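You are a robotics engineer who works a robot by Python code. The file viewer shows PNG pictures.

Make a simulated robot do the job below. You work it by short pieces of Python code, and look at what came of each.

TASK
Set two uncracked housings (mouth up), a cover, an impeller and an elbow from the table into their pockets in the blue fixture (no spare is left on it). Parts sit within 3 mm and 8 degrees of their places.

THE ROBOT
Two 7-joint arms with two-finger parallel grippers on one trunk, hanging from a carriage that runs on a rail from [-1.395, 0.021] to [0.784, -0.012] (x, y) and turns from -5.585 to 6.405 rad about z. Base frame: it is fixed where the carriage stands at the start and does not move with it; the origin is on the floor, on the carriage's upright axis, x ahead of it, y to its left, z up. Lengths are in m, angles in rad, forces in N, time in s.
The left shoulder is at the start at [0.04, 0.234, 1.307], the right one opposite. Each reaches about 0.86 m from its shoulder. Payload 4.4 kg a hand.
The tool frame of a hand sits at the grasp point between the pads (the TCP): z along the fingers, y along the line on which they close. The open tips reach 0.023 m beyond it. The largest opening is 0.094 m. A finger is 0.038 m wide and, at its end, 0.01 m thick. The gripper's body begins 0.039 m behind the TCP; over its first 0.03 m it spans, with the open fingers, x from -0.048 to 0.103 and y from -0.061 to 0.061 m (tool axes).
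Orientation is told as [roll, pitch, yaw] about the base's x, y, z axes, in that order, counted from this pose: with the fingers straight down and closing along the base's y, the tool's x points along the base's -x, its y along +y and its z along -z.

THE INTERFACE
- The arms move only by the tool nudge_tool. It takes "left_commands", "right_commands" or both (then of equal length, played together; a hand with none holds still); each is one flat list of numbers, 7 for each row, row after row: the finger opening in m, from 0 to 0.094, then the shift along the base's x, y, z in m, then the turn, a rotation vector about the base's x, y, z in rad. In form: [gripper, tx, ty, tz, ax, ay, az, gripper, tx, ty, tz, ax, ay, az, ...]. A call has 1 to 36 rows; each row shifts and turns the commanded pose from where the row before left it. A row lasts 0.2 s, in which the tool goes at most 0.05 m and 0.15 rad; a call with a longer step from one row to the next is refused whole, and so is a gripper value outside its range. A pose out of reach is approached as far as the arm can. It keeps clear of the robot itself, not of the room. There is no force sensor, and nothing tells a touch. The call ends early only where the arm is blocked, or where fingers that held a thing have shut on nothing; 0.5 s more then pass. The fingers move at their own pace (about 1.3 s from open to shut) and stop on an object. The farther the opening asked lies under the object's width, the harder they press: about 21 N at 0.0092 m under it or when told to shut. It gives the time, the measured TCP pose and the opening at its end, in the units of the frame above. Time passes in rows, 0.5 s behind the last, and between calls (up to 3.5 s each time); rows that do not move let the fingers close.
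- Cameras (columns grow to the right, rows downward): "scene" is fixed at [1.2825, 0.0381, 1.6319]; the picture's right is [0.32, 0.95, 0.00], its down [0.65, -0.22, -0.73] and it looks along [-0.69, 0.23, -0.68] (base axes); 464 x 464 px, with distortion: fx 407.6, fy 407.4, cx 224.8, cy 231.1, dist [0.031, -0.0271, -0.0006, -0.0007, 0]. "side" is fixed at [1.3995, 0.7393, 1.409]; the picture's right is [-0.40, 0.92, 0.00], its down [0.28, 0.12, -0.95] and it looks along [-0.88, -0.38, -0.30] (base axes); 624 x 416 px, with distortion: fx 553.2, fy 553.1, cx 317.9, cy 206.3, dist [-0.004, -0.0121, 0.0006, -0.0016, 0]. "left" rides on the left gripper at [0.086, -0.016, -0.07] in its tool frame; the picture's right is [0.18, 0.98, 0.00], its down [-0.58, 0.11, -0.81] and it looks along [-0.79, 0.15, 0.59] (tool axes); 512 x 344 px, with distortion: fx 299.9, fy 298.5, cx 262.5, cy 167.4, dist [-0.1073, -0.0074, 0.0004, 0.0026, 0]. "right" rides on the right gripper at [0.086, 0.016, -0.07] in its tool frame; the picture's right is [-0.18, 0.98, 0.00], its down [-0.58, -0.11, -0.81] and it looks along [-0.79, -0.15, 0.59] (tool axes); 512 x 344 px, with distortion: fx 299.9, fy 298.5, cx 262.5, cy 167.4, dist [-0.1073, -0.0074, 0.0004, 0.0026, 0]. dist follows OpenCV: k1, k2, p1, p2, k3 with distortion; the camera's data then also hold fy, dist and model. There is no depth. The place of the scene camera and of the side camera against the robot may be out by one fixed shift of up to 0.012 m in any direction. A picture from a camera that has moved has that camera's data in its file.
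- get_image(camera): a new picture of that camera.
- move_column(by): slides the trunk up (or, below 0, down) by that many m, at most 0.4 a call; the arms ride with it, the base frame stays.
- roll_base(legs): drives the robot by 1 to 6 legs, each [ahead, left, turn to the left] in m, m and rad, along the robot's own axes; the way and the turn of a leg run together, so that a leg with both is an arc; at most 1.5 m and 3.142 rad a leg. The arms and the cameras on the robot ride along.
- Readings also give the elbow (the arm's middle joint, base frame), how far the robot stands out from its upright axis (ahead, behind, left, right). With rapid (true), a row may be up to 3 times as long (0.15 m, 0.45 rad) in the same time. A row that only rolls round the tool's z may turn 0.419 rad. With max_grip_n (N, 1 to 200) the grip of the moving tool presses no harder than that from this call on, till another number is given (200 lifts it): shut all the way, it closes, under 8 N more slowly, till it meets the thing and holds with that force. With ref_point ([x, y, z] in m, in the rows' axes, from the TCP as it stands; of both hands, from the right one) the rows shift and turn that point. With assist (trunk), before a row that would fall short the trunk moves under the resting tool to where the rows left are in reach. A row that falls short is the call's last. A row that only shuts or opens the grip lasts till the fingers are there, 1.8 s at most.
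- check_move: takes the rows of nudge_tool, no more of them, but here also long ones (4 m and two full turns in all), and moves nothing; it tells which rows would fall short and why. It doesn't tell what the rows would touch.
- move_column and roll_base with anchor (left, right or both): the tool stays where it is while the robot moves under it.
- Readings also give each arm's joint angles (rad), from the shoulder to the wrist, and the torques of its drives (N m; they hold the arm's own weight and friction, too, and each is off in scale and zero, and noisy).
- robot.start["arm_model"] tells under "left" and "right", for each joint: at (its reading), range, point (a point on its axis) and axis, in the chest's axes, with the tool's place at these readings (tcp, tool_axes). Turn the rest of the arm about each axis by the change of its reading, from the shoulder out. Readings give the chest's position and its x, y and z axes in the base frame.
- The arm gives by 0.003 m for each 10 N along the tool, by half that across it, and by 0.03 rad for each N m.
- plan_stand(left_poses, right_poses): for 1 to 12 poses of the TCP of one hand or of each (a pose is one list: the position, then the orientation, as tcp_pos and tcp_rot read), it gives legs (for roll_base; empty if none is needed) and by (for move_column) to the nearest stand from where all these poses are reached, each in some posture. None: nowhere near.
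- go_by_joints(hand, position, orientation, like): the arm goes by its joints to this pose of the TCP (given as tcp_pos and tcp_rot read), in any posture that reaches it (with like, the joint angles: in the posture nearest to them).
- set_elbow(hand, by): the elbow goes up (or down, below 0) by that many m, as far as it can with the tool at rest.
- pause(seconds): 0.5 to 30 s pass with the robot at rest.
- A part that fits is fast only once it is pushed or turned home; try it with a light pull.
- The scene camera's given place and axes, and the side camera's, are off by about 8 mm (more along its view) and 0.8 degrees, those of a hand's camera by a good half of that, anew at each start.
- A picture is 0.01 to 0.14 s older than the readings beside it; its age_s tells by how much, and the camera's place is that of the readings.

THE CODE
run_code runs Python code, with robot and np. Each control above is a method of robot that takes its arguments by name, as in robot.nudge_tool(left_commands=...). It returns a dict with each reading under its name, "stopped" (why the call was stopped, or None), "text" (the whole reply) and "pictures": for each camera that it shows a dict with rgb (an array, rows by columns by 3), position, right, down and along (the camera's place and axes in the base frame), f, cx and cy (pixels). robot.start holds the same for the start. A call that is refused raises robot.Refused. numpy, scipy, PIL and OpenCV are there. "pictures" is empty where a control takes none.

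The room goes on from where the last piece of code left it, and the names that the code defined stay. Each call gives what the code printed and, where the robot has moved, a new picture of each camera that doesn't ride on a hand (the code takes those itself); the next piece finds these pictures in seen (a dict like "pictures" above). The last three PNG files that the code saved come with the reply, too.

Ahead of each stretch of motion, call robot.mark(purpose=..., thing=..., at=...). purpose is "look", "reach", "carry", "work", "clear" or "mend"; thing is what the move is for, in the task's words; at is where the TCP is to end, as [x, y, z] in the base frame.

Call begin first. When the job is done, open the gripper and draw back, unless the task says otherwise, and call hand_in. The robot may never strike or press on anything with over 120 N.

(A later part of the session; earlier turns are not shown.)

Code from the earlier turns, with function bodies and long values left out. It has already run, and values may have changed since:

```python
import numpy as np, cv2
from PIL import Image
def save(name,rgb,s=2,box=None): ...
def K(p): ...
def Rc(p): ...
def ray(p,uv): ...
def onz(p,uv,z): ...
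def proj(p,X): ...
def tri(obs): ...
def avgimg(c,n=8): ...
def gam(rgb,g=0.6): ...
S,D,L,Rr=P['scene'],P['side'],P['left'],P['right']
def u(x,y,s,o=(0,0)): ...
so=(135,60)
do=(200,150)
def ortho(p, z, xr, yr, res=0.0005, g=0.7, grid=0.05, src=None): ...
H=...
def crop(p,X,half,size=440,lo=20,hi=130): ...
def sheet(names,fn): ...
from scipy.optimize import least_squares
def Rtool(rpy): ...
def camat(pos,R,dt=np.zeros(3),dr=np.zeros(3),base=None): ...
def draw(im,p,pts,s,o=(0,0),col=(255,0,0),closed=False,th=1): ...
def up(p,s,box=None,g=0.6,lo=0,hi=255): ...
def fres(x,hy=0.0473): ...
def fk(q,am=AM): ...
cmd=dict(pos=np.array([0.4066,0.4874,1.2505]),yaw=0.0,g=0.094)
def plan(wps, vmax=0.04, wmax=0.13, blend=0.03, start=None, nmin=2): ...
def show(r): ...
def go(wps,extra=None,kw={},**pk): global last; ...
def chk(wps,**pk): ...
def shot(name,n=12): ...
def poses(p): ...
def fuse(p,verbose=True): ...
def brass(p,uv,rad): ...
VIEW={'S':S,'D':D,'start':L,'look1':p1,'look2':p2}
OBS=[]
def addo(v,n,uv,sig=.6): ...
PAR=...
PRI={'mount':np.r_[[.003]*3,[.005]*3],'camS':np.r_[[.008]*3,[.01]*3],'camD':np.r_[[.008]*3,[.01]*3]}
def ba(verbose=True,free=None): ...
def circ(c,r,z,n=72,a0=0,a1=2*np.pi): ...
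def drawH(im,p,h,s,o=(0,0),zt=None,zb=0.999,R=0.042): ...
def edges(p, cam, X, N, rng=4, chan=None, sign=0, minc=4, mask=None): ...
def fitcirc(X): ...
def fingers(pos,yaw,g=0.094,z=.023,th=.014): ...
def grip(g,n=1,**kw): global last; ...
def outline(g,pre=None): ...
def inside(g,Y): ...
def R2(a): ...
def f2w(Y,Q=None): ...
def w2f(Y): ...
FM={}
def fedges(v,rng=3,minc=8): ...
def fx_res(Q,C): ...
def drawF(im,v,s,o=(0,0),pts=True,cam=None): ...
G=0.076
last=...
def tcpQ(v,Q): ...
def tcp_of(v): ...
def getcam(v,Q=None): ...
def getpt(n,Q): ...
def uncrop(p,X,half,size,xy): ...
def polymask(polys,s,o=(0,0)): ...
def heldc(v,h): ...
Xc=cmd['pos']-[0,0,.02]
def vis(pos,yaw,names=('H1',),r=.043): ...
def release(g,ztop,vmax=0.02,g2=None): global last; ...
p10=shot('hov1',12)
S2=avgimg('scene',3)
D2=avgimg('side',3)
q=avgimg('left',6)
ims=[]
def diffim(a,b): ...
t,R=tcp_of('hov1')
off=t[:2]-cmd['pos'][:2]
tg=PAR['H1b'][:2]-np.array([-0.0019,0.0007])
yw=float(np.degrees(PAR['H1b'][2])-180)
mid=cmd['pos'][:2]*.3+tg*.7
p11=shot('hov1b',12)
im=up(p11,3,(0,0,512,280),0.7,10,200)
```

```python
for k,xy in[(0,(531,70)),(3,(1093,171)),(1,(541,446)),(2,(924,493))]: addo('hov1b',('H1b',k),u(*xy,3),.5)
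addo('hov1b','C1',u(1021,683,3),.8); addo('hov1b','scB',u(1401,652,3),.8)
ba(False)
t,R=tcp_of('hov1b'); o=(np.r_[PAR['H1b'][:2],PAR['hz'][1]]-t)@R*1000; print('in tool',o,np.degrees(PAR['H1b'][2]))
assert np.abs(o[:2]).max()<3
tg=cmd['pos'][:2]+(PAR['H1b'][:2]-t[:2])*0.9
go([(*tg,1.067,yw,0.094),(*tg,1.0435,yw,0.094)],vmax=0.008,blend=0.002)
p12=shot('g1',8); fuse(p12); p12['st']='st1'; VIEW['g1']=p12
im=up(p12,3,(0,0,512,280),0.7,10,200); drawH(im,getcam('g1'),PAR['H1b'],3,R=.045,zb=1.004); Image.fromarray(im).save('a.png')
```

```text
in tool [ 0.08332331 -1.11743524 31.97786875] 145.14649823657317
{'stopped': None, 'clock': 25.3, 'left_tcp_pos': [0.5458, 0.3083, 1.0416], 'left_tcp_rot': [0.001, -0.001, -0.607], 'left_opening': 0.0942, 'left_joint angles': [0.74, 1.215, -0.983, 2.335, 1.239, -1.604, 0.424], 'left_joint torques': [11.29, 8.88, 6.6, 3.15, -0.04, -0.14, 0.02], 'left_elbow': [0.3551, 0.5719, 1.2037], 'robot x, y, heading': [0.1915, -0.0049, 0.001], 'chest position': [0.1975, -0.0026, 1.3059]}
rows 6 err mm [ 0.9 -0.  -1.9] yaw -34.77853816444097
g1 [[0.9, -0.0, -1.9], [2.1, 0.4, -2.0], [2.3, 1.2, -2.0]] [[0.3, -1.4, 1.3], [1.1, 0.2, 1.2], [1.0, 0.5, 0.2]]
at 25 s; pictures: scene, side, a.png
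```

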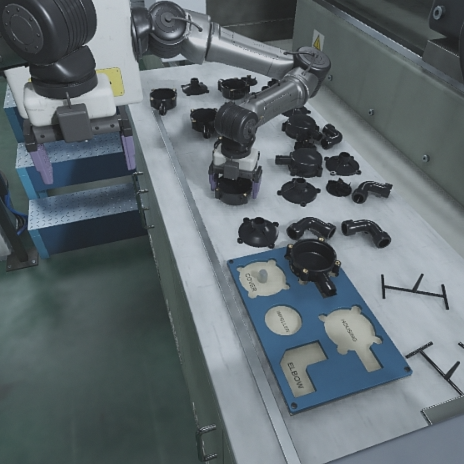

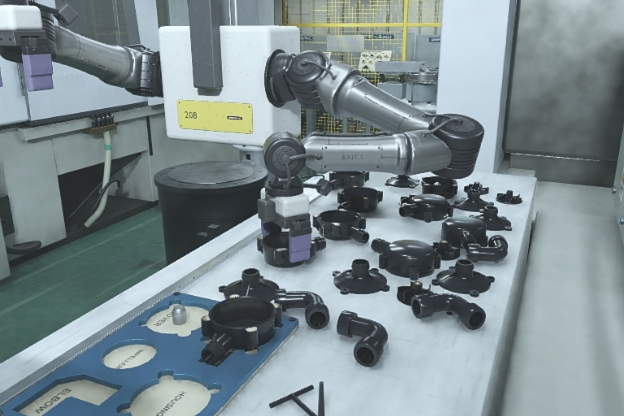

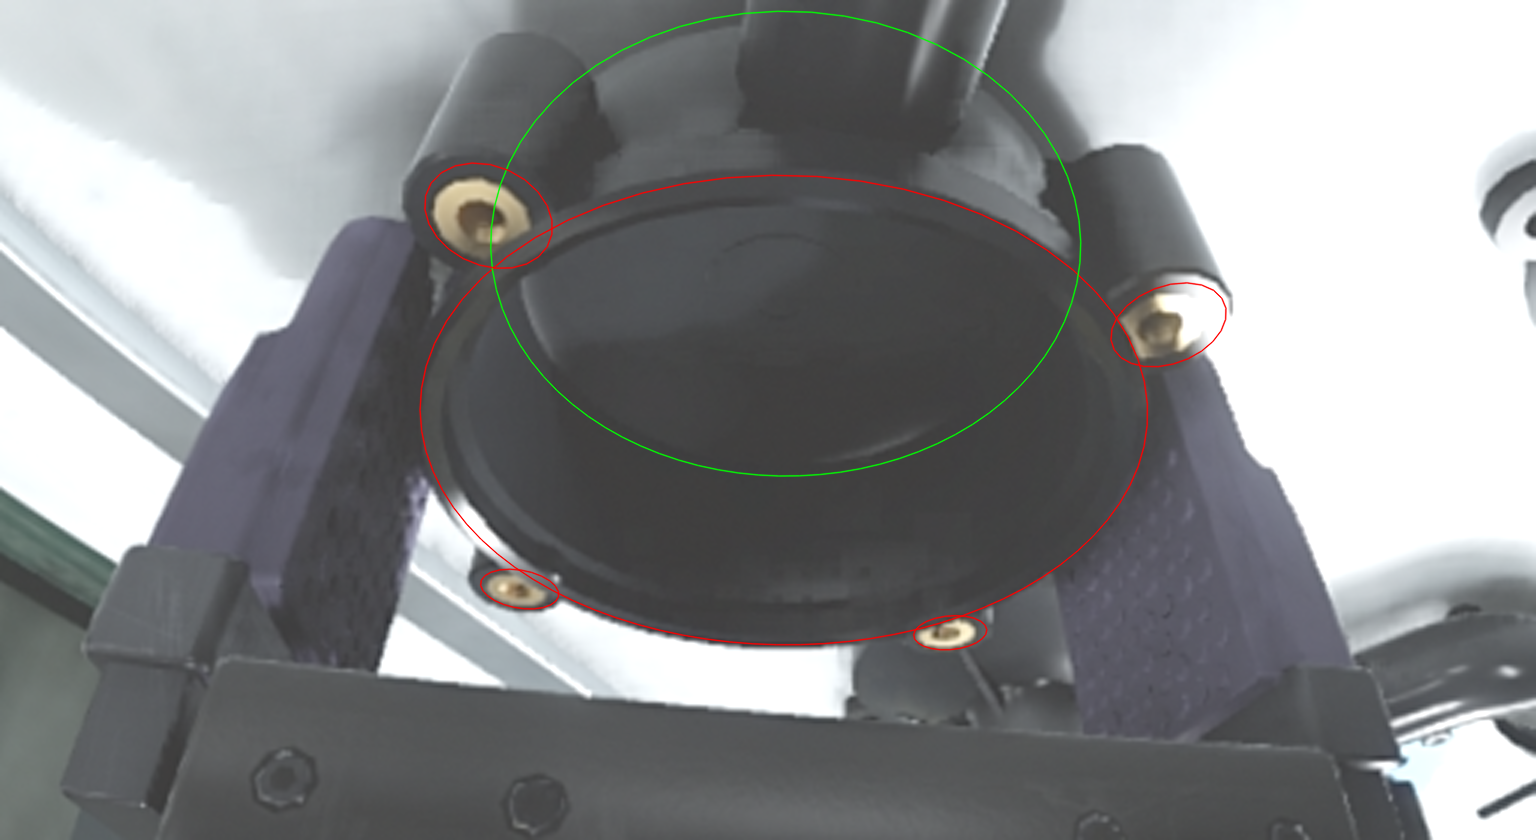

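```python
for k,xy in[(0,(480,220)),(3,(1161,327)),(1,(515,590)),(2,(946,633))]: addo('g1',('H1b',k),u(*xy,3),.6)
grip(G)
assert 0.086<last['left_opening']<0.091
robot.mark(purpose='carry',thing='second uncracked housing',at=[0.983,0.376,1.049])
x,y,_=cmd['pos']; FY=float(np.degrees(PAR['fx'][2]))
w=[(x,y,1.125,cmd['yaw']-8,G),(0.79,0.385,1.125,FY-180,G)]
r=chk(w,blend=0.03,wmax=0.145,vmax=0.045)
if 'every row' in r['text']:
    go(w,blend=0.03,wmax=0.145,vmax=0.045)
    assert last['stopped'] is None and last['left_opening']>0.085
    prev=last
    last=robot.roll_base(legs=[[0.16,0,0]]); show(last)
    for k in('left_tcp_pos','right_tcp_pos','chest position','left_tcp_rot','right_tcp_rot'): print(k,np.array(last[k])-prev[k])
    print(last['chest axes'])
```

```text
{'stopped': None, 'clock': 26.0, 'left_tcp_pos': [0.5459, 0.3083, 1.0416], 'left_tcp_rot': [0.001, -0.001, -0.607], 'left_opening': 0.0889, 'left_joint angles': [0.74, 1.215, -0.983, 2.335, 1.237, -1.604, 0.426], 'left_joint torques': [11.21, 8.93, 6.42, 2.94, 0.02, -0.1, -0.03], 'left_elbow': [0.3551, 0.5719, 1.2037], 'robot x, y, heading': [0.1915, -0.0049, 0.001], 'chest position': [0.1975, -0.0025, 1.3059]}
21 every row is in reach
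{'stopped': None, 'clock': 30.7, 'left_tcp_pos': [0.7884, 0.3867, 1.124], 'left_tcp_rot': [0.0, -0.001, 3.129], 'left_opening': 0.0886, 'left_joint angles': [1.215, 0.869, -1.052, 1.414, 1.304, -1.772, -2.697], 'left_joint torques': [22.26, 3.85, 8.17, 2.59, -0.11, -0.17, 0.02], 'left_elbow': [0.4884, 0.4986, 1.2311], 'robot x, y, heading': [0.1915, -0.0049, 0.001], 'chest position': [0.1961, -0.0033, 1.3083]}
rows 21 err mm [-1.6  1.7 -1. ] yaw 179.2784940964346
{'stopped': None, 'clock': 32.7, 'left_tcp_pos': [0.9458, 0.384, 1.1239], 'left_tcp_rot': [0.0, -0.001, 3.131], 'left_opening': 0.0886, 'left_joint angles': [1.215, 0.869, -1.052, 1.415, 1.304, -1.772, -2.695], 'left_joint torques': [22.02, 4.31, 7.97, 2.49, -0.02, -0.09, -0.01], 'left_elbow': [0.6465, 0.4983, 1.2322], 'robot x, y, heading': [0.3554, -0.0063, 0.003], 'chest position': [0.3561, -0.0065, 1.3074]}
left_tcp_pos [ 0.1574 -0.0027 -0.0001]
right_tcp_pos [ 0.1574 -0.0033  0.0012]
chest position [ 0.16   -0.0032 -0.0009]
left_tcp_rot [0.    0.    0.002]
right_tcp_rot [0. 0. 0.]
[[1.0, 0.0011, 0.0001], [-0.0011, 1.0, 0.0], [-0.0001, 0.0, 1.0]]
at 33 s; pictures: scene, side
```

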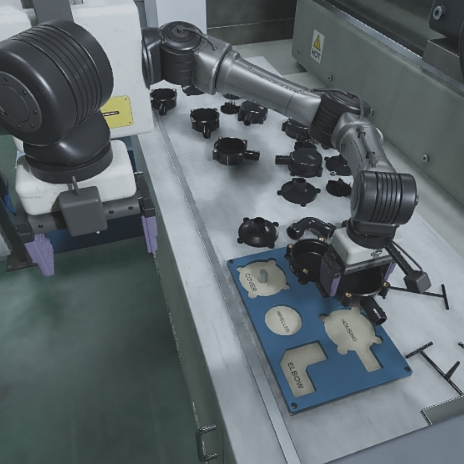

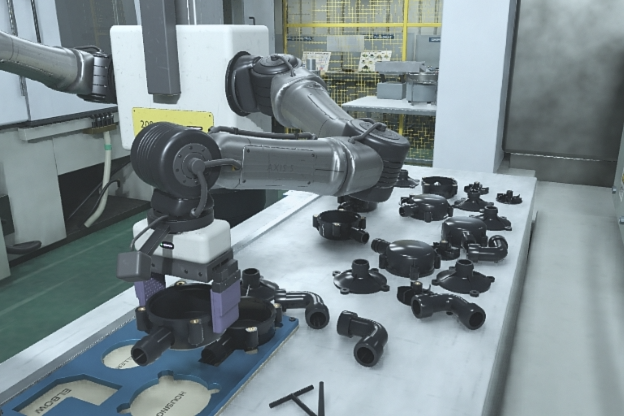

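```python
cmd['pos']=cmd['pos']+np.array([0.158,-0.0025,0])
PAR['st2']=PAR['st1'].copy();PRI['st2']=np.array([.003,.002,.002])
def view(name,st='st2',n=12):
    p=shot(name,n); fuse(p); p['st']=st; VIEW[name]=p; PAR['v_'+name]=np.zeros(6); PRI['v_'+name]=np.r_[[.0007]*3,[.0015]*3]; return p
def fixedcrop(fn,X,half=.08,lo=15,hi=200):
    global S2,D2,Xc
    S2=avgimg('scene',2);D2=avgimg('side',2);Xc=np.array(X)
    Image.fromarray(np.hstack([crop(p,Xc,half,700,lo,hi) for p in(S2,D2)])).save(fn)
p=view('d1')
im=up(p,3,(0,0,512,280),0.7,10,240); drawF(im,'d1',3); Image.fromarray(im).save('a.png')
fixedcrop('b.png',cmd['pos']-[0,0,.02],hi=170)
```

```text
d1 [[-2.2, 1.5, -1.1], [-0.5, 1.3, -0.6], [-0.1, -1.3, -0.8]] [[0.0, 1.0, 6.0], [2.1, 3.4, 6.3], [1.8, 3.4, 3.2]]
at 33 s; pictures: a.png, b.png
```

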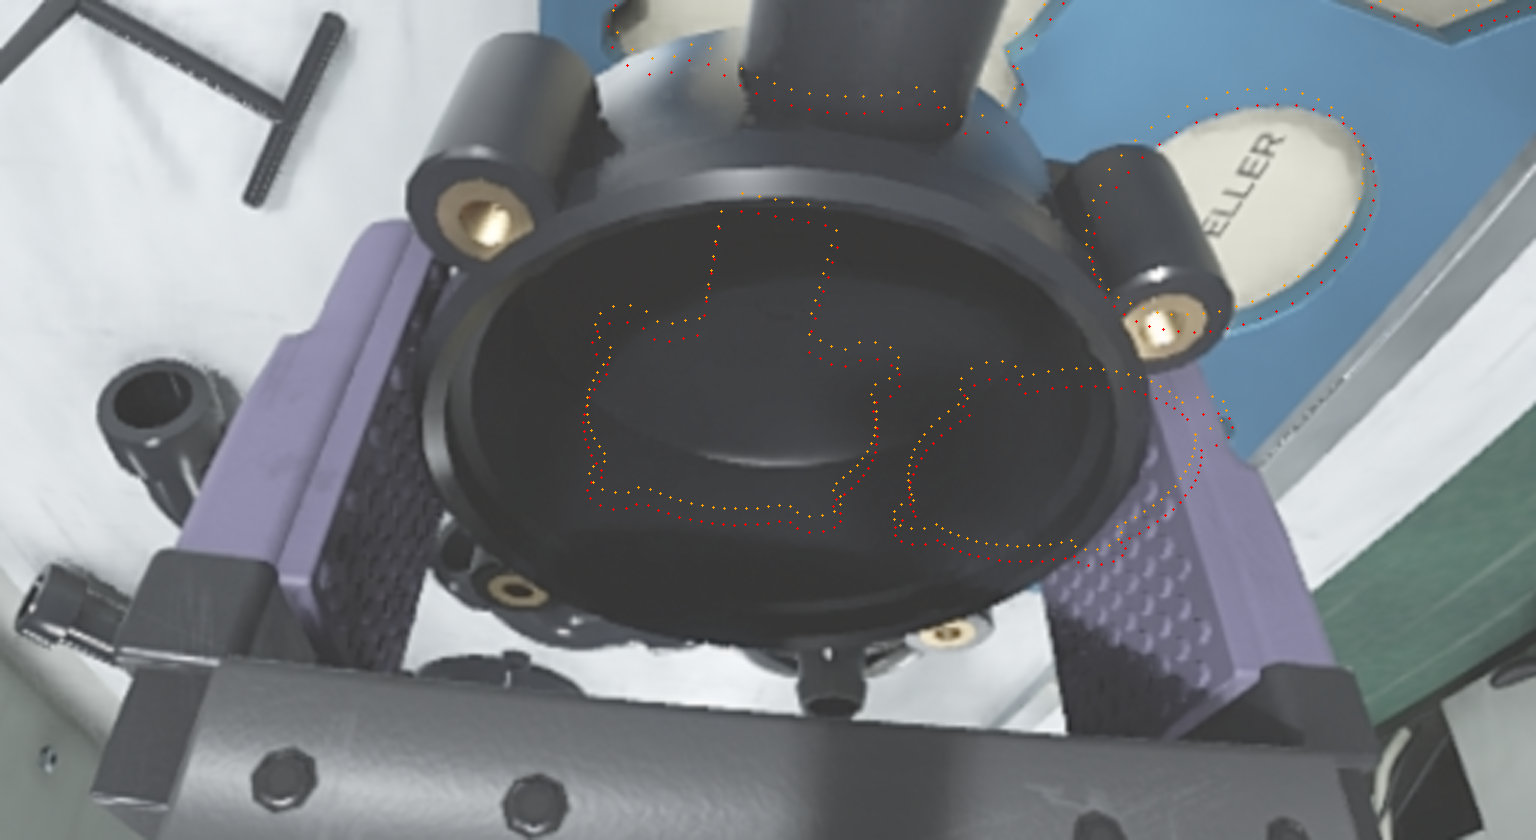

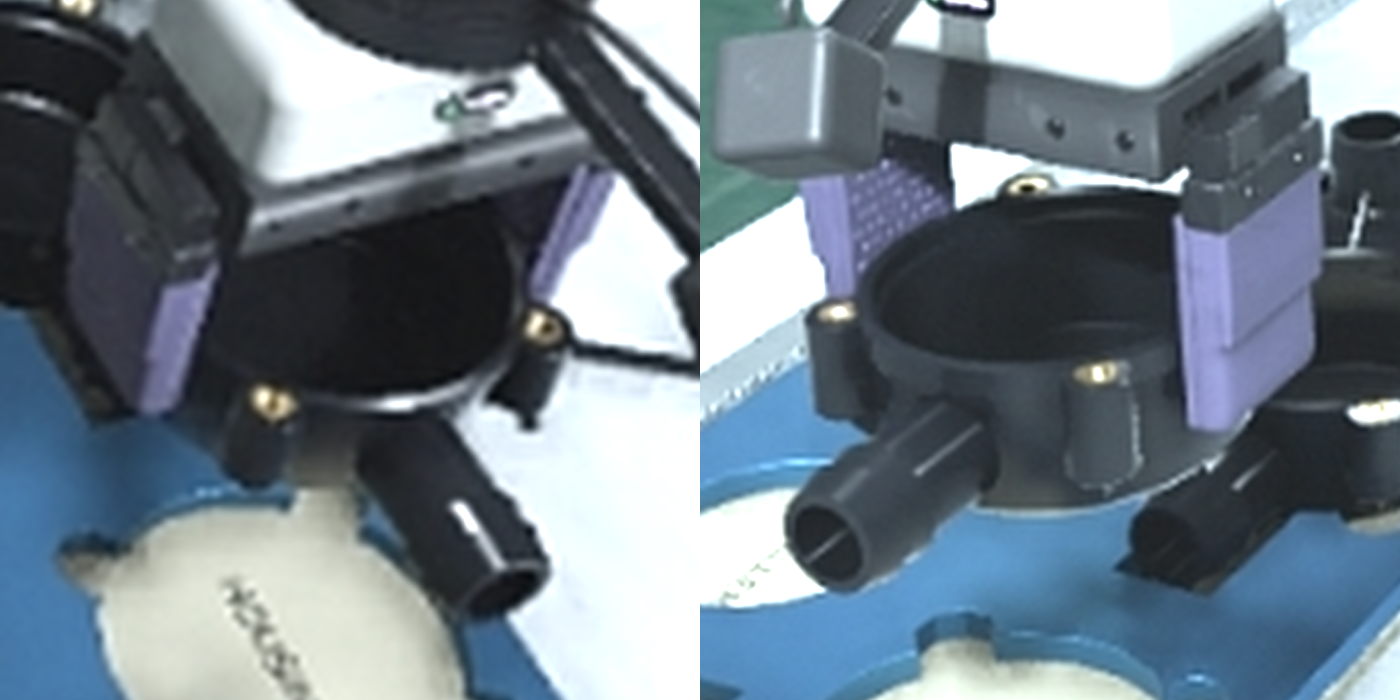

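```python
PAR['h1']=PAR['h3'].copy()
for k,xy in [(2,(485,219)),(1,(1163,326)),(3,(517,590)),(0,(946,633))]: addo('d1',('h1',k,'d1'),u(*xy,3),.6)
for k,xy in[(1,(273,402)),(2,(541,327))]: addo('S',('h1',k,'d1'),uncrop(S2,Xc,.08,700,xy),.5)
for k,xy in[(1,(137,313)),(2,(396,374)),(0,(327,187))]: addo('D',('h1',k,'d1'),uncrop(D2,Xc,.08,700,xy),.5)
addo('d1','C1',u(833,702,3),1.)
FM['d1']=(polymask([[(1005,0),(1536,0),(1536,340),(1245,340),(1245,270),(1180,130),(1040,110),(1005,85)]],3),(1,3,4))
ba(False); print(fedges('d1',4)); ba(False); print(fedges('d1',2.5)); ba()
c,e=heldc('d1','h1'); FY=float(np.degrees(PAR['fx'][2])); PB=f2w([PAR['fg'][0],0])
tg=cmd['pos'][:2]+PB-c[:2]; yw=cmd['yaw']+((FY-180-e[2]+180)%360-180); print(c,e,PB,tg,yw)
assert np.linalg.norm(tg-[.983,.376])<.006
go([(*tg,1.10,yw,G),(*tg,1.065,yw,G)],blend=0.02,vmax=0.025)
p=view('d2')
im=up(p,3,(0,0,512,280),0.7,10,240); drawF(im,'d2',3); Image.fromarray(im).save('a.png')
fixedcrop('b.png',cmd['pos']-[0,0,.02],hi=200)
```

```text
34
33
rms 0.340537698898881
mount [ 0.0046  0.0002  0.0026  0.0051 -0.0029 -0.0076] [0.5 0.3 0.7 1.  1.  1.7]
camS [ 0.0202 -0.0047  0.0148 -0.0021 -0.0087  0.0036] [2.3 2.6 2.5 2.6 1.9 2. ]
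camD [ 0.0112 -0.0024  0.0054  0.0024 -0.0053 -0.0109] [2.2 2.3 1.6 1.5 1.2 2.1]
hz [0.0491 1.0395] [0.1 0.7]
fing [ 0.0176 -0.0288] [0.5 0.8]
H1 [0.5192 0.3688 2.4807] [0.8 0.6 3.8]
H2 [0.3792 0.3542 1.0484] [0.6 0.5 4.1]
H3 [0.318  0.4689 1.1185] [0.5 0.5 2.5]
scA [0.7656 0.2249 1.0156] [1.3 1.1 1. ]
scB [0.7687 0.4285 1.0159] [1.1 0.9 0.9]
C1 [0.6884 0.3164 1.0369] [1.3 0.9 0.9]
C2 [0.5813 0.4695 1.0369] [1.2 0.8 1. ]
C3 [0.5137 0.6332 1.0373] [1.2 1.  1.2]
I1 [0.6017 0.5729 1.0263] [1.2 1.  1. ]
I2 [0.4019 0.5777 1.0256] [0.9 0.9 1. ]
fx [ 0.8249  0.3787 -0.0165  1.0138  0.0069] [1.1 0.9 2.2 0.8 0.3]
fg [ 0.1577  0.045   0.0486  0.009   0.0144  0.0842 -0.0001 -0.1067  0.0471  0.0487  0.0092  0.1047 -0.1067  0.034   0.1816 -0.1285  0.0188  0.0632  0.0209] [0.4 0.2 0.4 0.2 0.2 0.5 0.3 0.4 0.2 0.5 0.3 0.4 0.3 0.2 0.5 0.4 0.2 0.4 0.6]
b_S [0.0495] [75.]
b_D [-0.0694] [97.3]
b_start [-0.0213] [98.1]
st1 [-0.0016  0.0002  0.0007] [0.9 0.8 1.3]
h3 [-0.0004  0.0001 -0.003  -0.0047 -0.005   0.0029] [0.5 0.3 0.7 4.1 3.6 3.1]
b_c1 [-0.0623] [150.2]
b_c2 [-0.1646] [173.3]
b_c3 [-0.2243] [195.9]
H1b [0.544  0.3093 2.5344] [1.  0.8 2.9]
st2 [-0.0003 -0.     -0.0004] [1.6 1.2 1.8]
h1 [-0.0006  0.0001 -0.0028 -0.0027 -0.0028 -0.0014] [0.5 0.3 0.7 5.1 4.2 3.7]
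b_d1 [0.1426] [224.7]
[0.9474987  0.38297646 1.12139836] [ -0.22639752  -0.31940423 179.20076855] [0.9825395  0.37611407] [0.9830408  0.37563761] -181.0949264057829
{'stopped': None, 'clock': 34.2, 'left_tcp_pos': [0.9797, 0.375, 1.0658], 'left_tcp_rot': [-0.001, -0.001, 3.131], 'left_opening': 0.0886, 'left_joint angles': [1.175, 0.761, -1.086, 1.225, 1.232, -1.663, -2.775], 'left_joint torques': [23.4, 4.52, 7.56, 3.48, -0.01, 0.02, -0.03], 'left_elbow': [0.6673, 0.4674, 1.2095], 'robot x, y, heading': [0.3555, -0.0063, 0.003], 'chest position': [0.3561, -0.0065, 1.3074]}
rows 5 err mm [-3.3 -0.6  0.8] yaw 179.39308565546074
d2 [[-3.3, -0.6, 0.8], [-2.2, -0.2, 0.5], [-0.9, -2.0, 0.5]] [[1.0, 1.0, 8.5], [3.3, 4.1, 9.0], [3.6, 2.2, 6.4]]
at 34 s; pictures: scene, side, a.png, b.png
```

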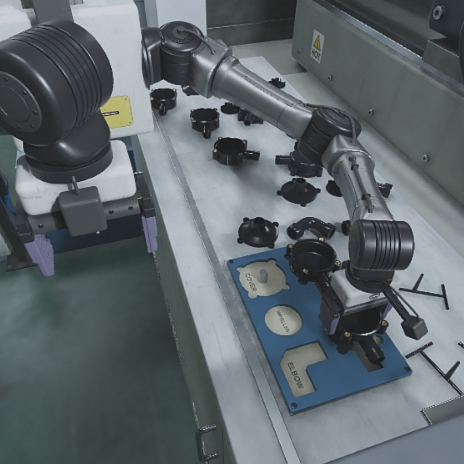

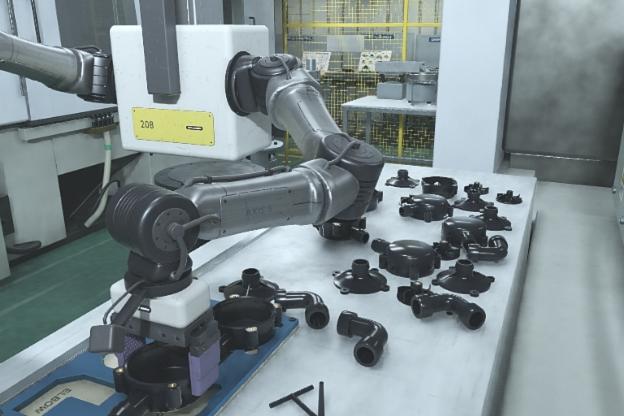

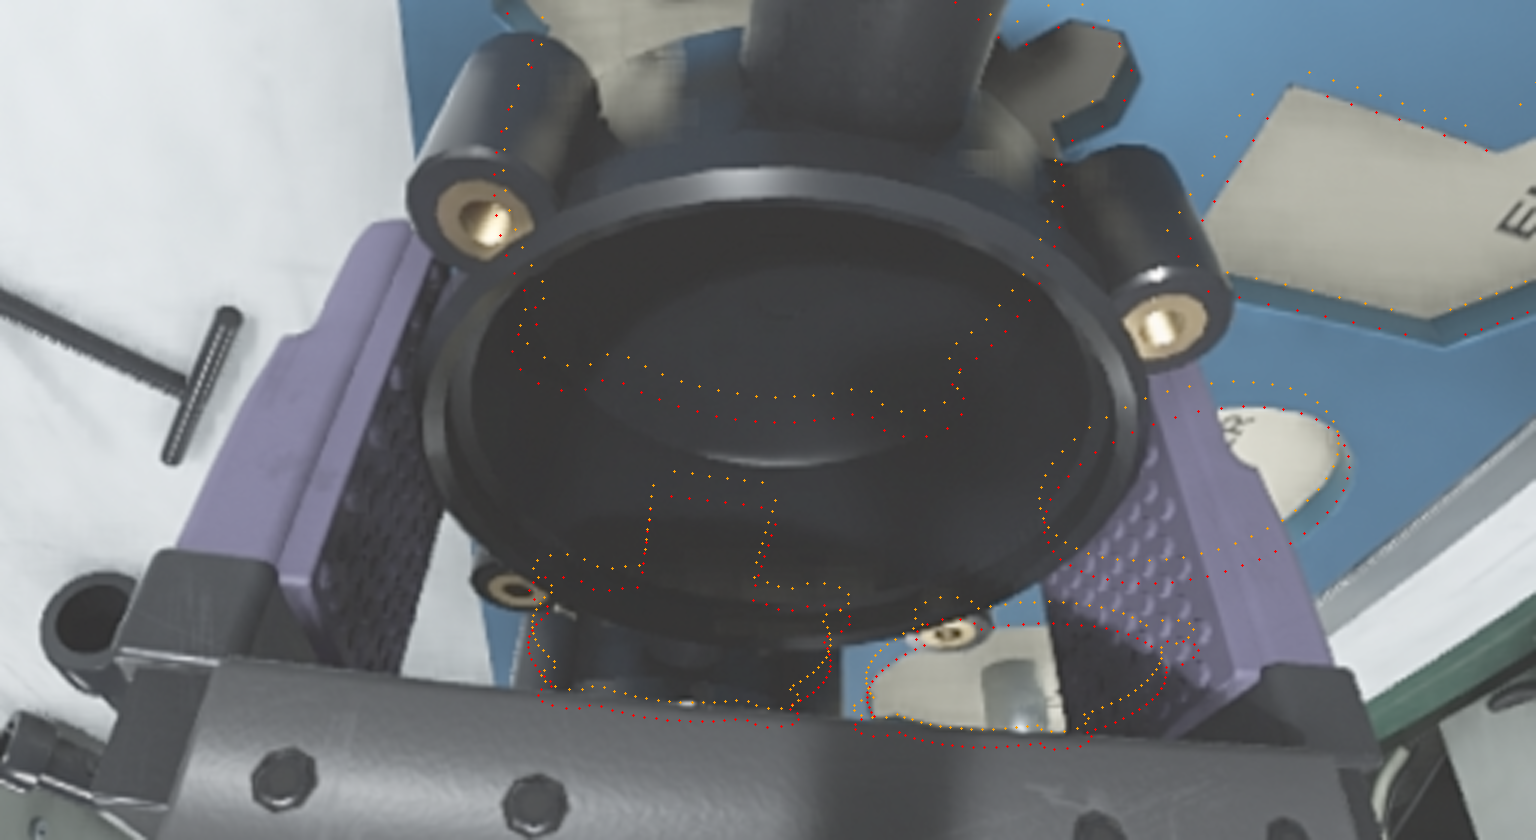

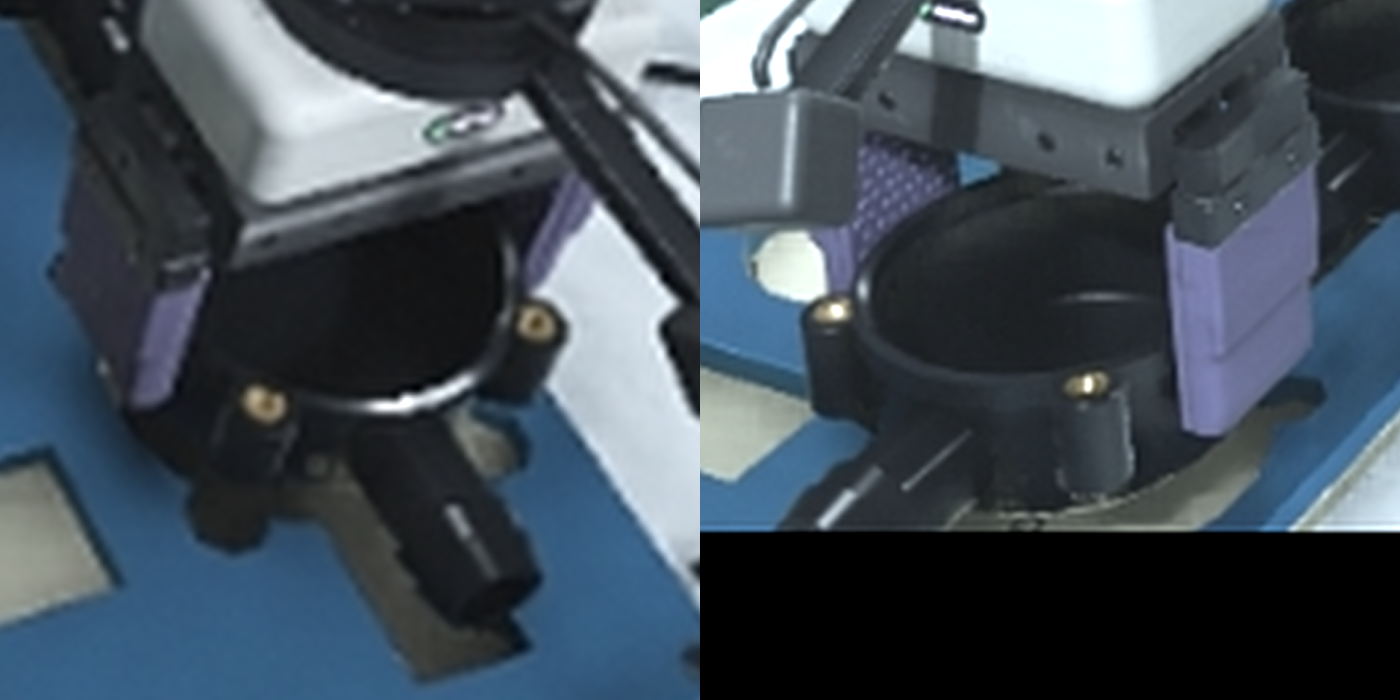

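```python
for k,xy in[(1,(264,403)),(2,(534,323))]: addo('S',('h1',k,'d2'),uncrop(S2,Xc,.08,700,xy),.5)
for k,xy in[(1,(132,311)),(2,(387,385))]: addo('D',('h1',k,'d2'),uncrop(D2,Xc,.08,700,xy),.5)
FM['d2']=(polymask([[(1020,0),(1536,0),(1536,195),(1485,195),(1485,250),(1536,250),(1536,400),(1300,540),(1250,440),(1225,380),(1245,270),(1180,130),(1060,130),(1020,70)],[(850,650),(900,650),(900,705),(850,705)]],3),(1,2,3,4))
print(fedges('d2',3)); ba(False)
c,e=heldc('d2','h1'); PB=f2w([PAR['fg'][0],0]); d=PB-c[:2]; print(c,e,PB,d*1000,PAR['fx'],PAR['st2'],PAR['v_d2'])
assert np.linalg.norm(d)<0.0035
tg=cmd['pos'][:2]+d; zt=cmd['pos'][2]-(c[2]-1.0455); print(zt)
go([(*tg,1.060,cmd['yaw'],G),(*tg,zt,cmd['yaw'],G)],blend=0.003,vmax=0.007)
p=view('d3',n=8)
im=up(p,3,(0,0,512,280),0.7,10,240); drawF(im,'d3',3); Image.fromarray(im).save('a.png')
fixedcrop('b.png',cmd['pos']-[0,0,.02],hi=200)
```

```text
54
[0.98181161 0.37497639 1.06268793] [ -0.31146533  -0.26812325 179.11905851] [0.98251992 0.37606171] [0.7083099  1.08532042] [ 0.82486178  0.37869346 -0.01669122  1.01384328  0.00702796] [-0.00024344  0.00009751 -0.0008484 ] [ 0.00007113  0.00004418 -0.00002103  0.00018407  0.0002283  -0.00046937]
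1.0478120719707076
{'stopped': None, 'clock': 35.3, 'left_tcp_pos': [0.9827, 0.3773, 1.0491], 'left_tcp_rot': [0.0, -0.001, 3.131], 'left_opening': 0.0886, 'left_joint angles': [1.152, 0.754, -1.089, 1.203, 1.223, -1.632, -2.789], 'left_joint torques': [21.87, 3.89, 6.99, 2.54, -0.12, 0.06, -0.04], 'left_elbow': [0.6703, 0.4663, 1.2005], 'robot x, y, heading': [0.3555, -0.0063, 0.003], 'chest position': [0.3561, -0.0065, 1.3074]}
rows 5 err mm [-1.   0.6  1.3] yaw 179.39308565546074
d3 [[-1.0, 0.6, 1.3], [-1.4, 0.4, 0.6], [-0.8, -1.4, 0.4]] [[0.0, 1.0, 8.5], [0.8, 4.8, 8.4], [1.2, 2.6, 6.4]]
at 35 s; pictures: scene, side, a.png, b.png
```

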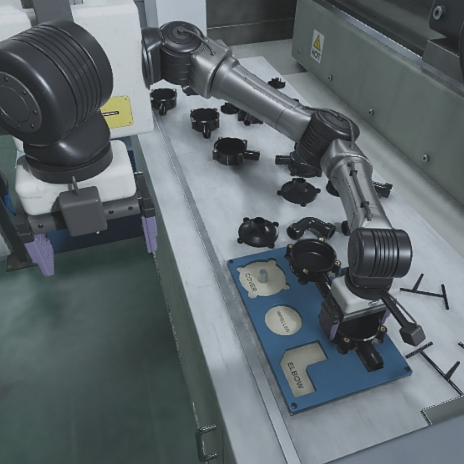

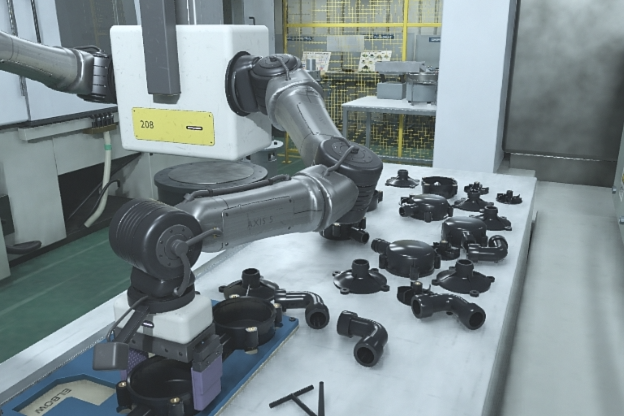

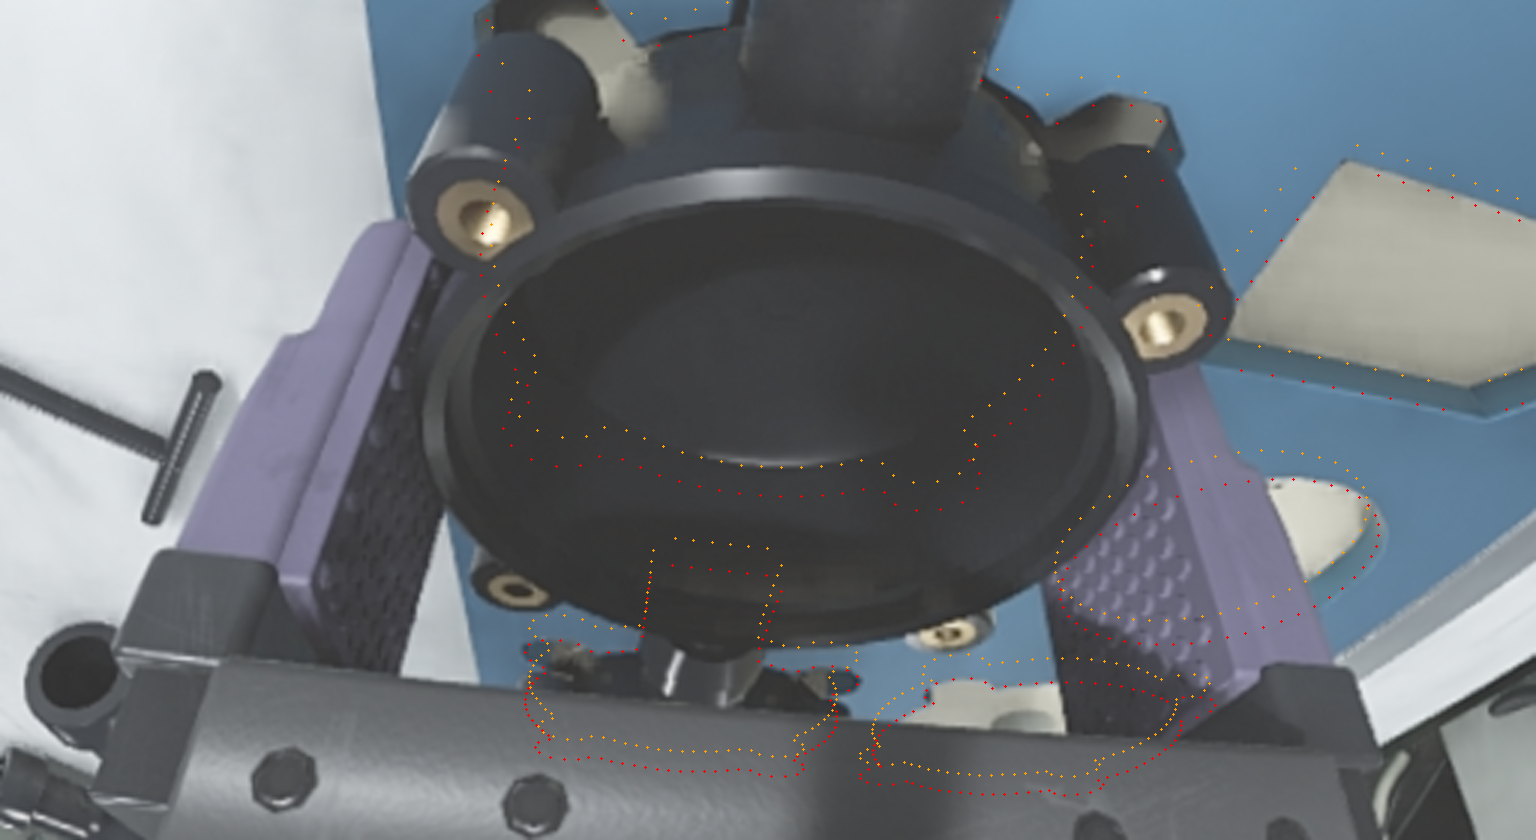

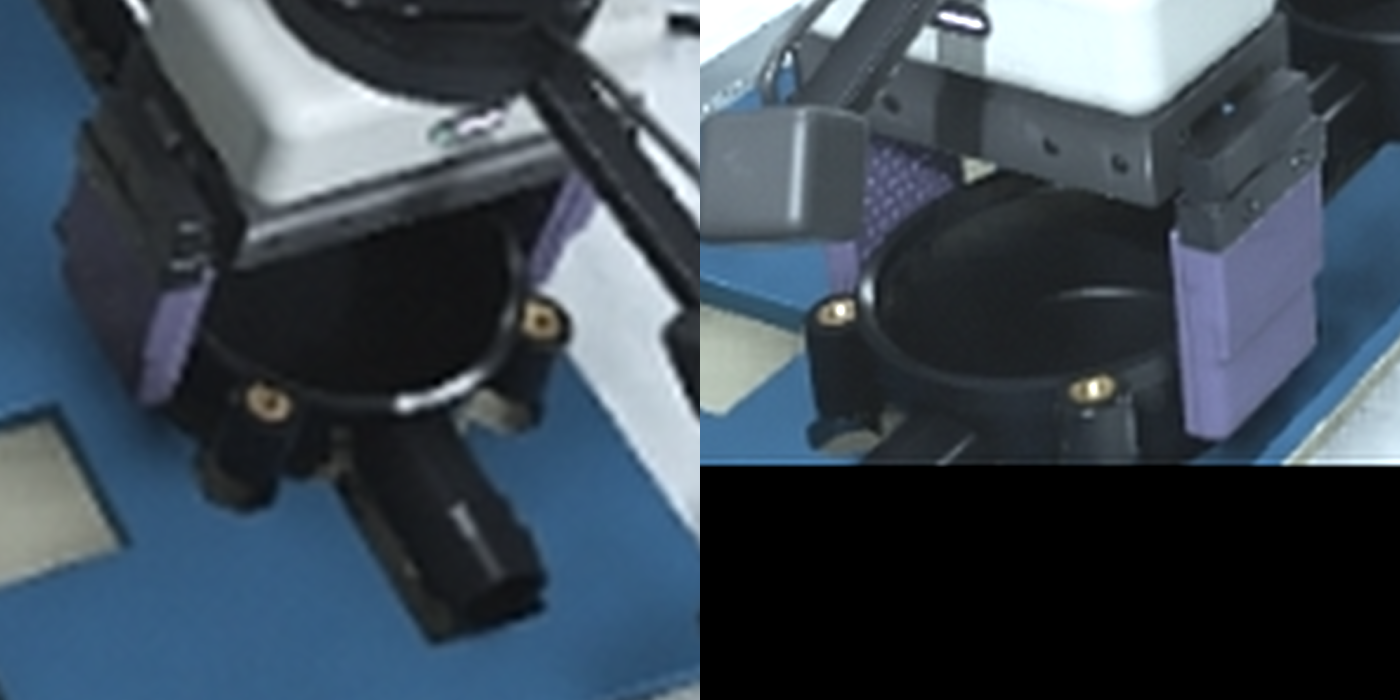

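```python
for k,xy in[(1,(269,402)),(2,(540,320))]: addo('S',('h1',k,'d3'),uncrop(S2,Xc,.08,700,xy),.5)
for k,xy in[(1,(138,311)),(2,(392,388))]: addo('D',('h1',k,'d3'),uncrop(D2,Xc,.08,700,xy),.5)
FM['d3']=(polymask([[(1245,100),(1536,100),(1536,460),(1320,600),(1285,470),(1245,400)]],3),(3,4))
print(fedges('d3',3)); ba(False)
c,e=heldc('d3','h1'); PB=f2w([PAR['fg'][0],0]); print(c,e,(PB-c[:2])*1000)
def fitcover(obs,tops,x0):
    def f(x):
        r=[]
        for v,uv in obs:
            a=x[2]+np.arange(4)*np.pi/2; q=proj(getcam(v),np.c_[x[0]+.049*np.cos(a),x[1]+.049*np.sin(a),np.full(4,x[3])])-uv; r.append(q[np.linalg.norm(q,axis=1).argmin()])
        for v,uv in tops: r.append(proj(getcam(v),[x[0],x[1],x[4]])[0]-uv)
        return np.concatenate(r)
    s=least_squares(f,x0,x_scale=.001,loss='soft_l1'); print(np.round(s.x,4),np.degrees(s.x[2]),np.round(s.fun,1)); return s.x
C1=fitcover([('look3',u(663,476,3)),('look3',u(547,566,3)),('look3',u(830,556,3)),('hov1',u(1003,604,3)),('S',u(525,903,5,so)),('S',u(682,928,5,so)),('D',u(172,613,4,do)),('D',u(93,550,4,do))],[(a[0],a[2]) for a in OBS if a[1]=='C1'],[.688,.316,.2,1.006,1.037])
def drawC(im,c,C,s,o=(0,0),dz=0):
    draw(im,c,circ(C,.011,C[4]),s,o); draw(im,c,circ(C,.0125,C[4]-.016),s,o,(0,255,0)); draw(im,c,circ(C,.045,C[3]-.004),s,o,(0,255,255))
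    for k in range(4): a=C[2]+k*np.pi/2; draw(im,c,circ((C[0]+.049*np.cos(a),C[1]+.049*np.sin(a)),.0068,C[3],24),s,o)
def multi(views,X,half,fn,dr,size=500,g=.7,hi=220):
    ims=[]
    for v in views:
        c=getcam(v); uv=proj(c,X)[0]; d=np.dot(np.array(X)-c['position'],c['along']); s=size/(2*half/d*c['f'])
        im=np.ascontiguousarray(gam(crop(c,X,half,size,10,hi),g)); o=uv+.5-(size/2+.5)/s
        if dr: dr(im,c,s,o)
        cv2.putText(im,v,(5,20),0,.7,(255,0,0),2); ims.append(im)
    while len(ims)%3 and len(ims)>3: ims.append(ims[0]*0)
    Image.fromarray(np.vstack([np.hstack(ims[i:i+3]) for i in range(0,len(ims),3)])).save(fn)
multi(['look3','hov1b','D'],[*C1[:2],1.018],.06,'a.png',lambda im,c,s,o:drawC(im,c,C1,s,o))
def drawI(im,c,I,s,o):
    draw(im,c,circ(I,.007,I[2]),s,o); draw(im,c,circ(I,.007,I[2]-.009),s,o,(0,255,0)); draw(im,c,circ(I,.031,I[2]-.023),s,o,(0,255,255))
multi(['look2','hov3','D'],PAR['I2']-[0,0,.012],.04,'b.png',lambda im,c,s,o:drawI(im,c,PAR['I2'],s,o))
multi(['start','S','D'],PAR['I1']-[0,0,.012],.04,'c.png',lambda im,c,s,o:drawI(im,c,PAR['I1'],s,o))
```

```text
35
[0.98281019 0.37688674 1.0458484 ] [ -0.21689856  -0.23624532 179.22377617] [-0.17270082 -0.86663672]
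[0.6889 0.3162 0.2375 1.0047 1.0367] 13.609898568371968 [-0.4 -0.6  0.5  0.1  0.3  0.4  0.4 -0.1  0.2 -0.9 -0.5 -0.9 -0.1  0.4 -0.5  0.3 -0.1  0.7 -0.1  0.6 -0.3 -0.1 -0.1  0.1 -0.   0.8]
at 35 s; pictures: a.png, b.png, c.png
```

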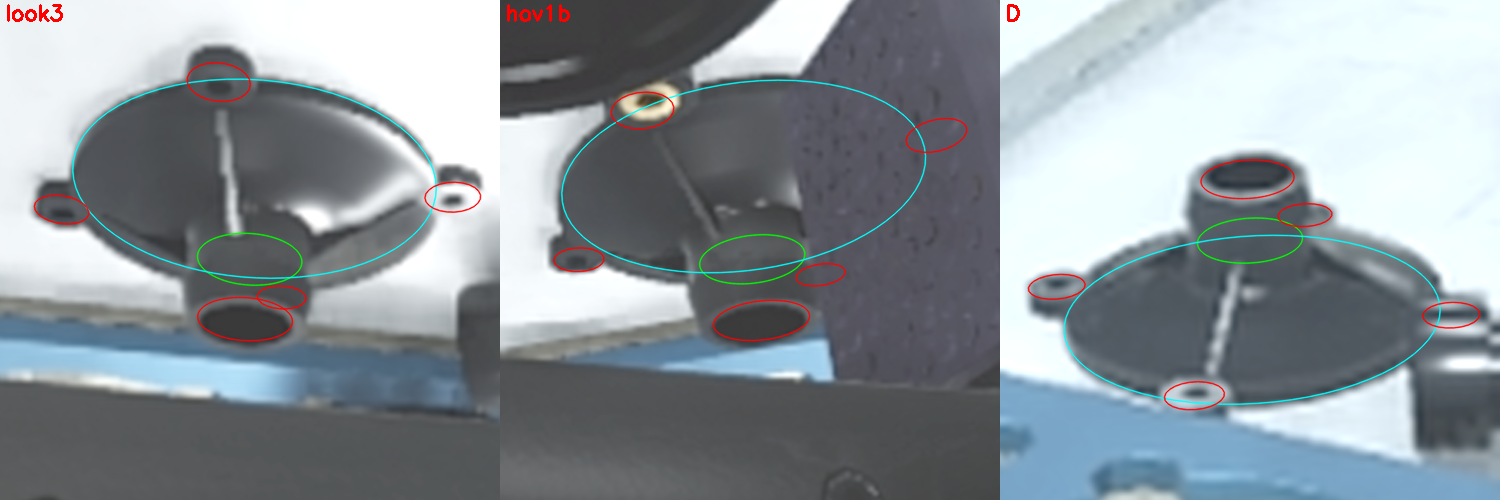

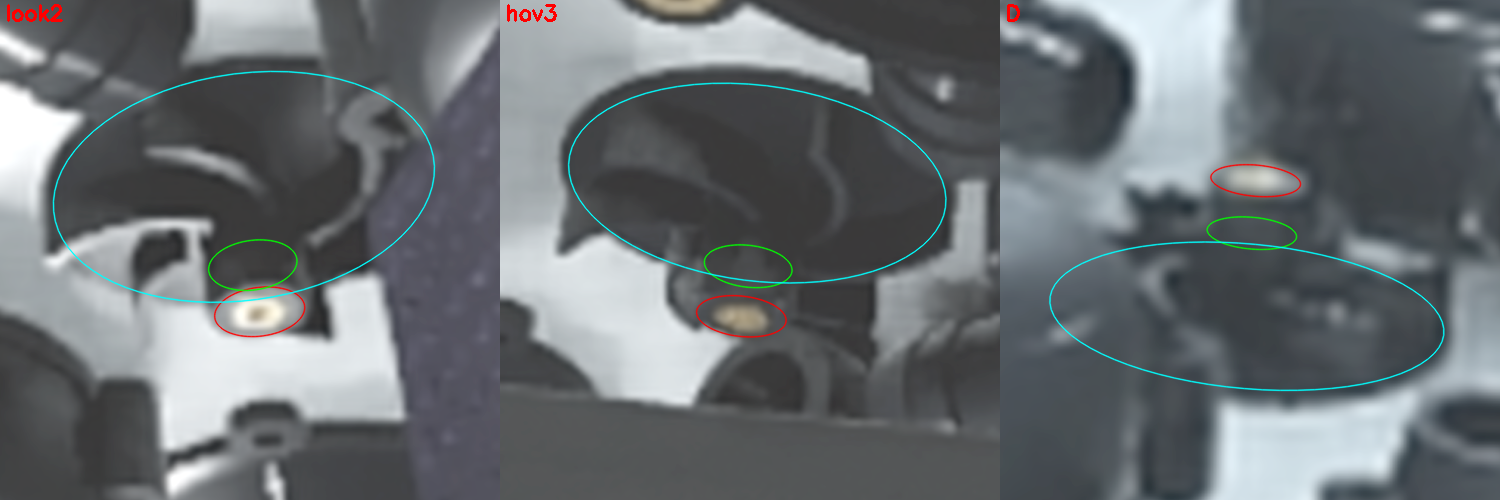

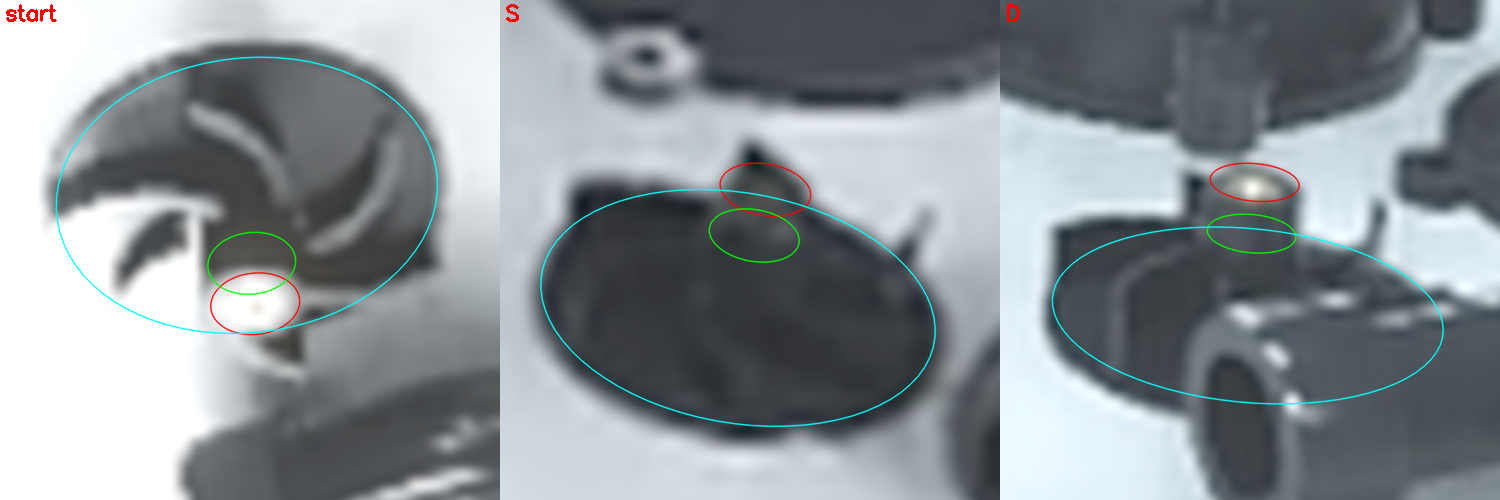

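```python
x,y,_=cmd['pos']
robot.mark(purpose='clear',thing='second uncracked housing',at=[float(x),float(y),1.088])
release(0.094,1.088)
assert last['stopped'] is None
tg=C1[:2]+[0.001,0]; yw=float(np.degrees(C1[2])-135)
robot.mark(purpose='reach',thing='cover',at=[float(tg[0]),float(tg[1]),1.045])
w=[(x-0.03,y-0.006,1.11,cmd['yaw']+6,.09),(*tg,1.108,yw,.056),(*tg,1.076,yw,.056)]
r=chk(w,vmax=0.045,blend=0.025)
if 'every row' in r['text']:
    go(w,vmax=0.045,blend=0.025)
    p=view('e1')
    im=up(p,3,(0,0,512,280),0.7,10,240); drawC(im,getcam('e1'),C1,3); Image.fromarray(im).save('a.png')
```

```text
{'stopped': None, 'clock': 37.2, 'left_tcp_pos': [0.9817, 0.3788, 1.0879], 'left_tcp_rot': [0.002, 0.0, 3.131], 'left_opening': 0.0943, 'left_joint angles': [1.203, 0.764, -1.07, 1.229, 1.241, -1.702, -2.779], 'left_joint torques': [22.89, 4.05, 7.07, 2.76, -0.02, -0.08, -0.05], 'left_elbow': [0.6724, 0.4678, 1.2162], 'robot x, y, heading': [0.3555, -0.0063, 0.003], 'chest position': [0.3562, -0.0064, 1.3074]}
11 every row is in reach
{'stopped': None, 'clock': 39.9, 'left_tcp_pos': [0.6871, 0.3173, 1.0762], 'left_tcp_rot': [0.0, -0.005, -2.115], 'left_opening': 0.0552, 'left_joint angles': [0.792, 1.299, -0.965, 2.403, 1.335, -1.607, -1.077], 'left_joint torques': [10.02, 9.76, 6.53, 2.56, -0.12, -0.08, 0.01], 'left_elbow': [0.4972, 0.5842, 1.2344], 'robot x, y, heading': [0.3555, -0.0063, 0.003], 'chest position': [0.3559, -0.0055, 1.3093]}
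rows 11 err mm [-2.8  1.1  0.2] yaw -121.18057367016912
e1 [[-2.8, 1.1, 0.2], [-2.2, 2.7, -0.9], [-1.3, 0.8, 0.8]] [[-4.3, 2.6, 3.7], [-2.8, 4.4, 4.0], [-4.1, 3.7, 3.3]]
at 40 s; pictures: scene, side, a.png
```

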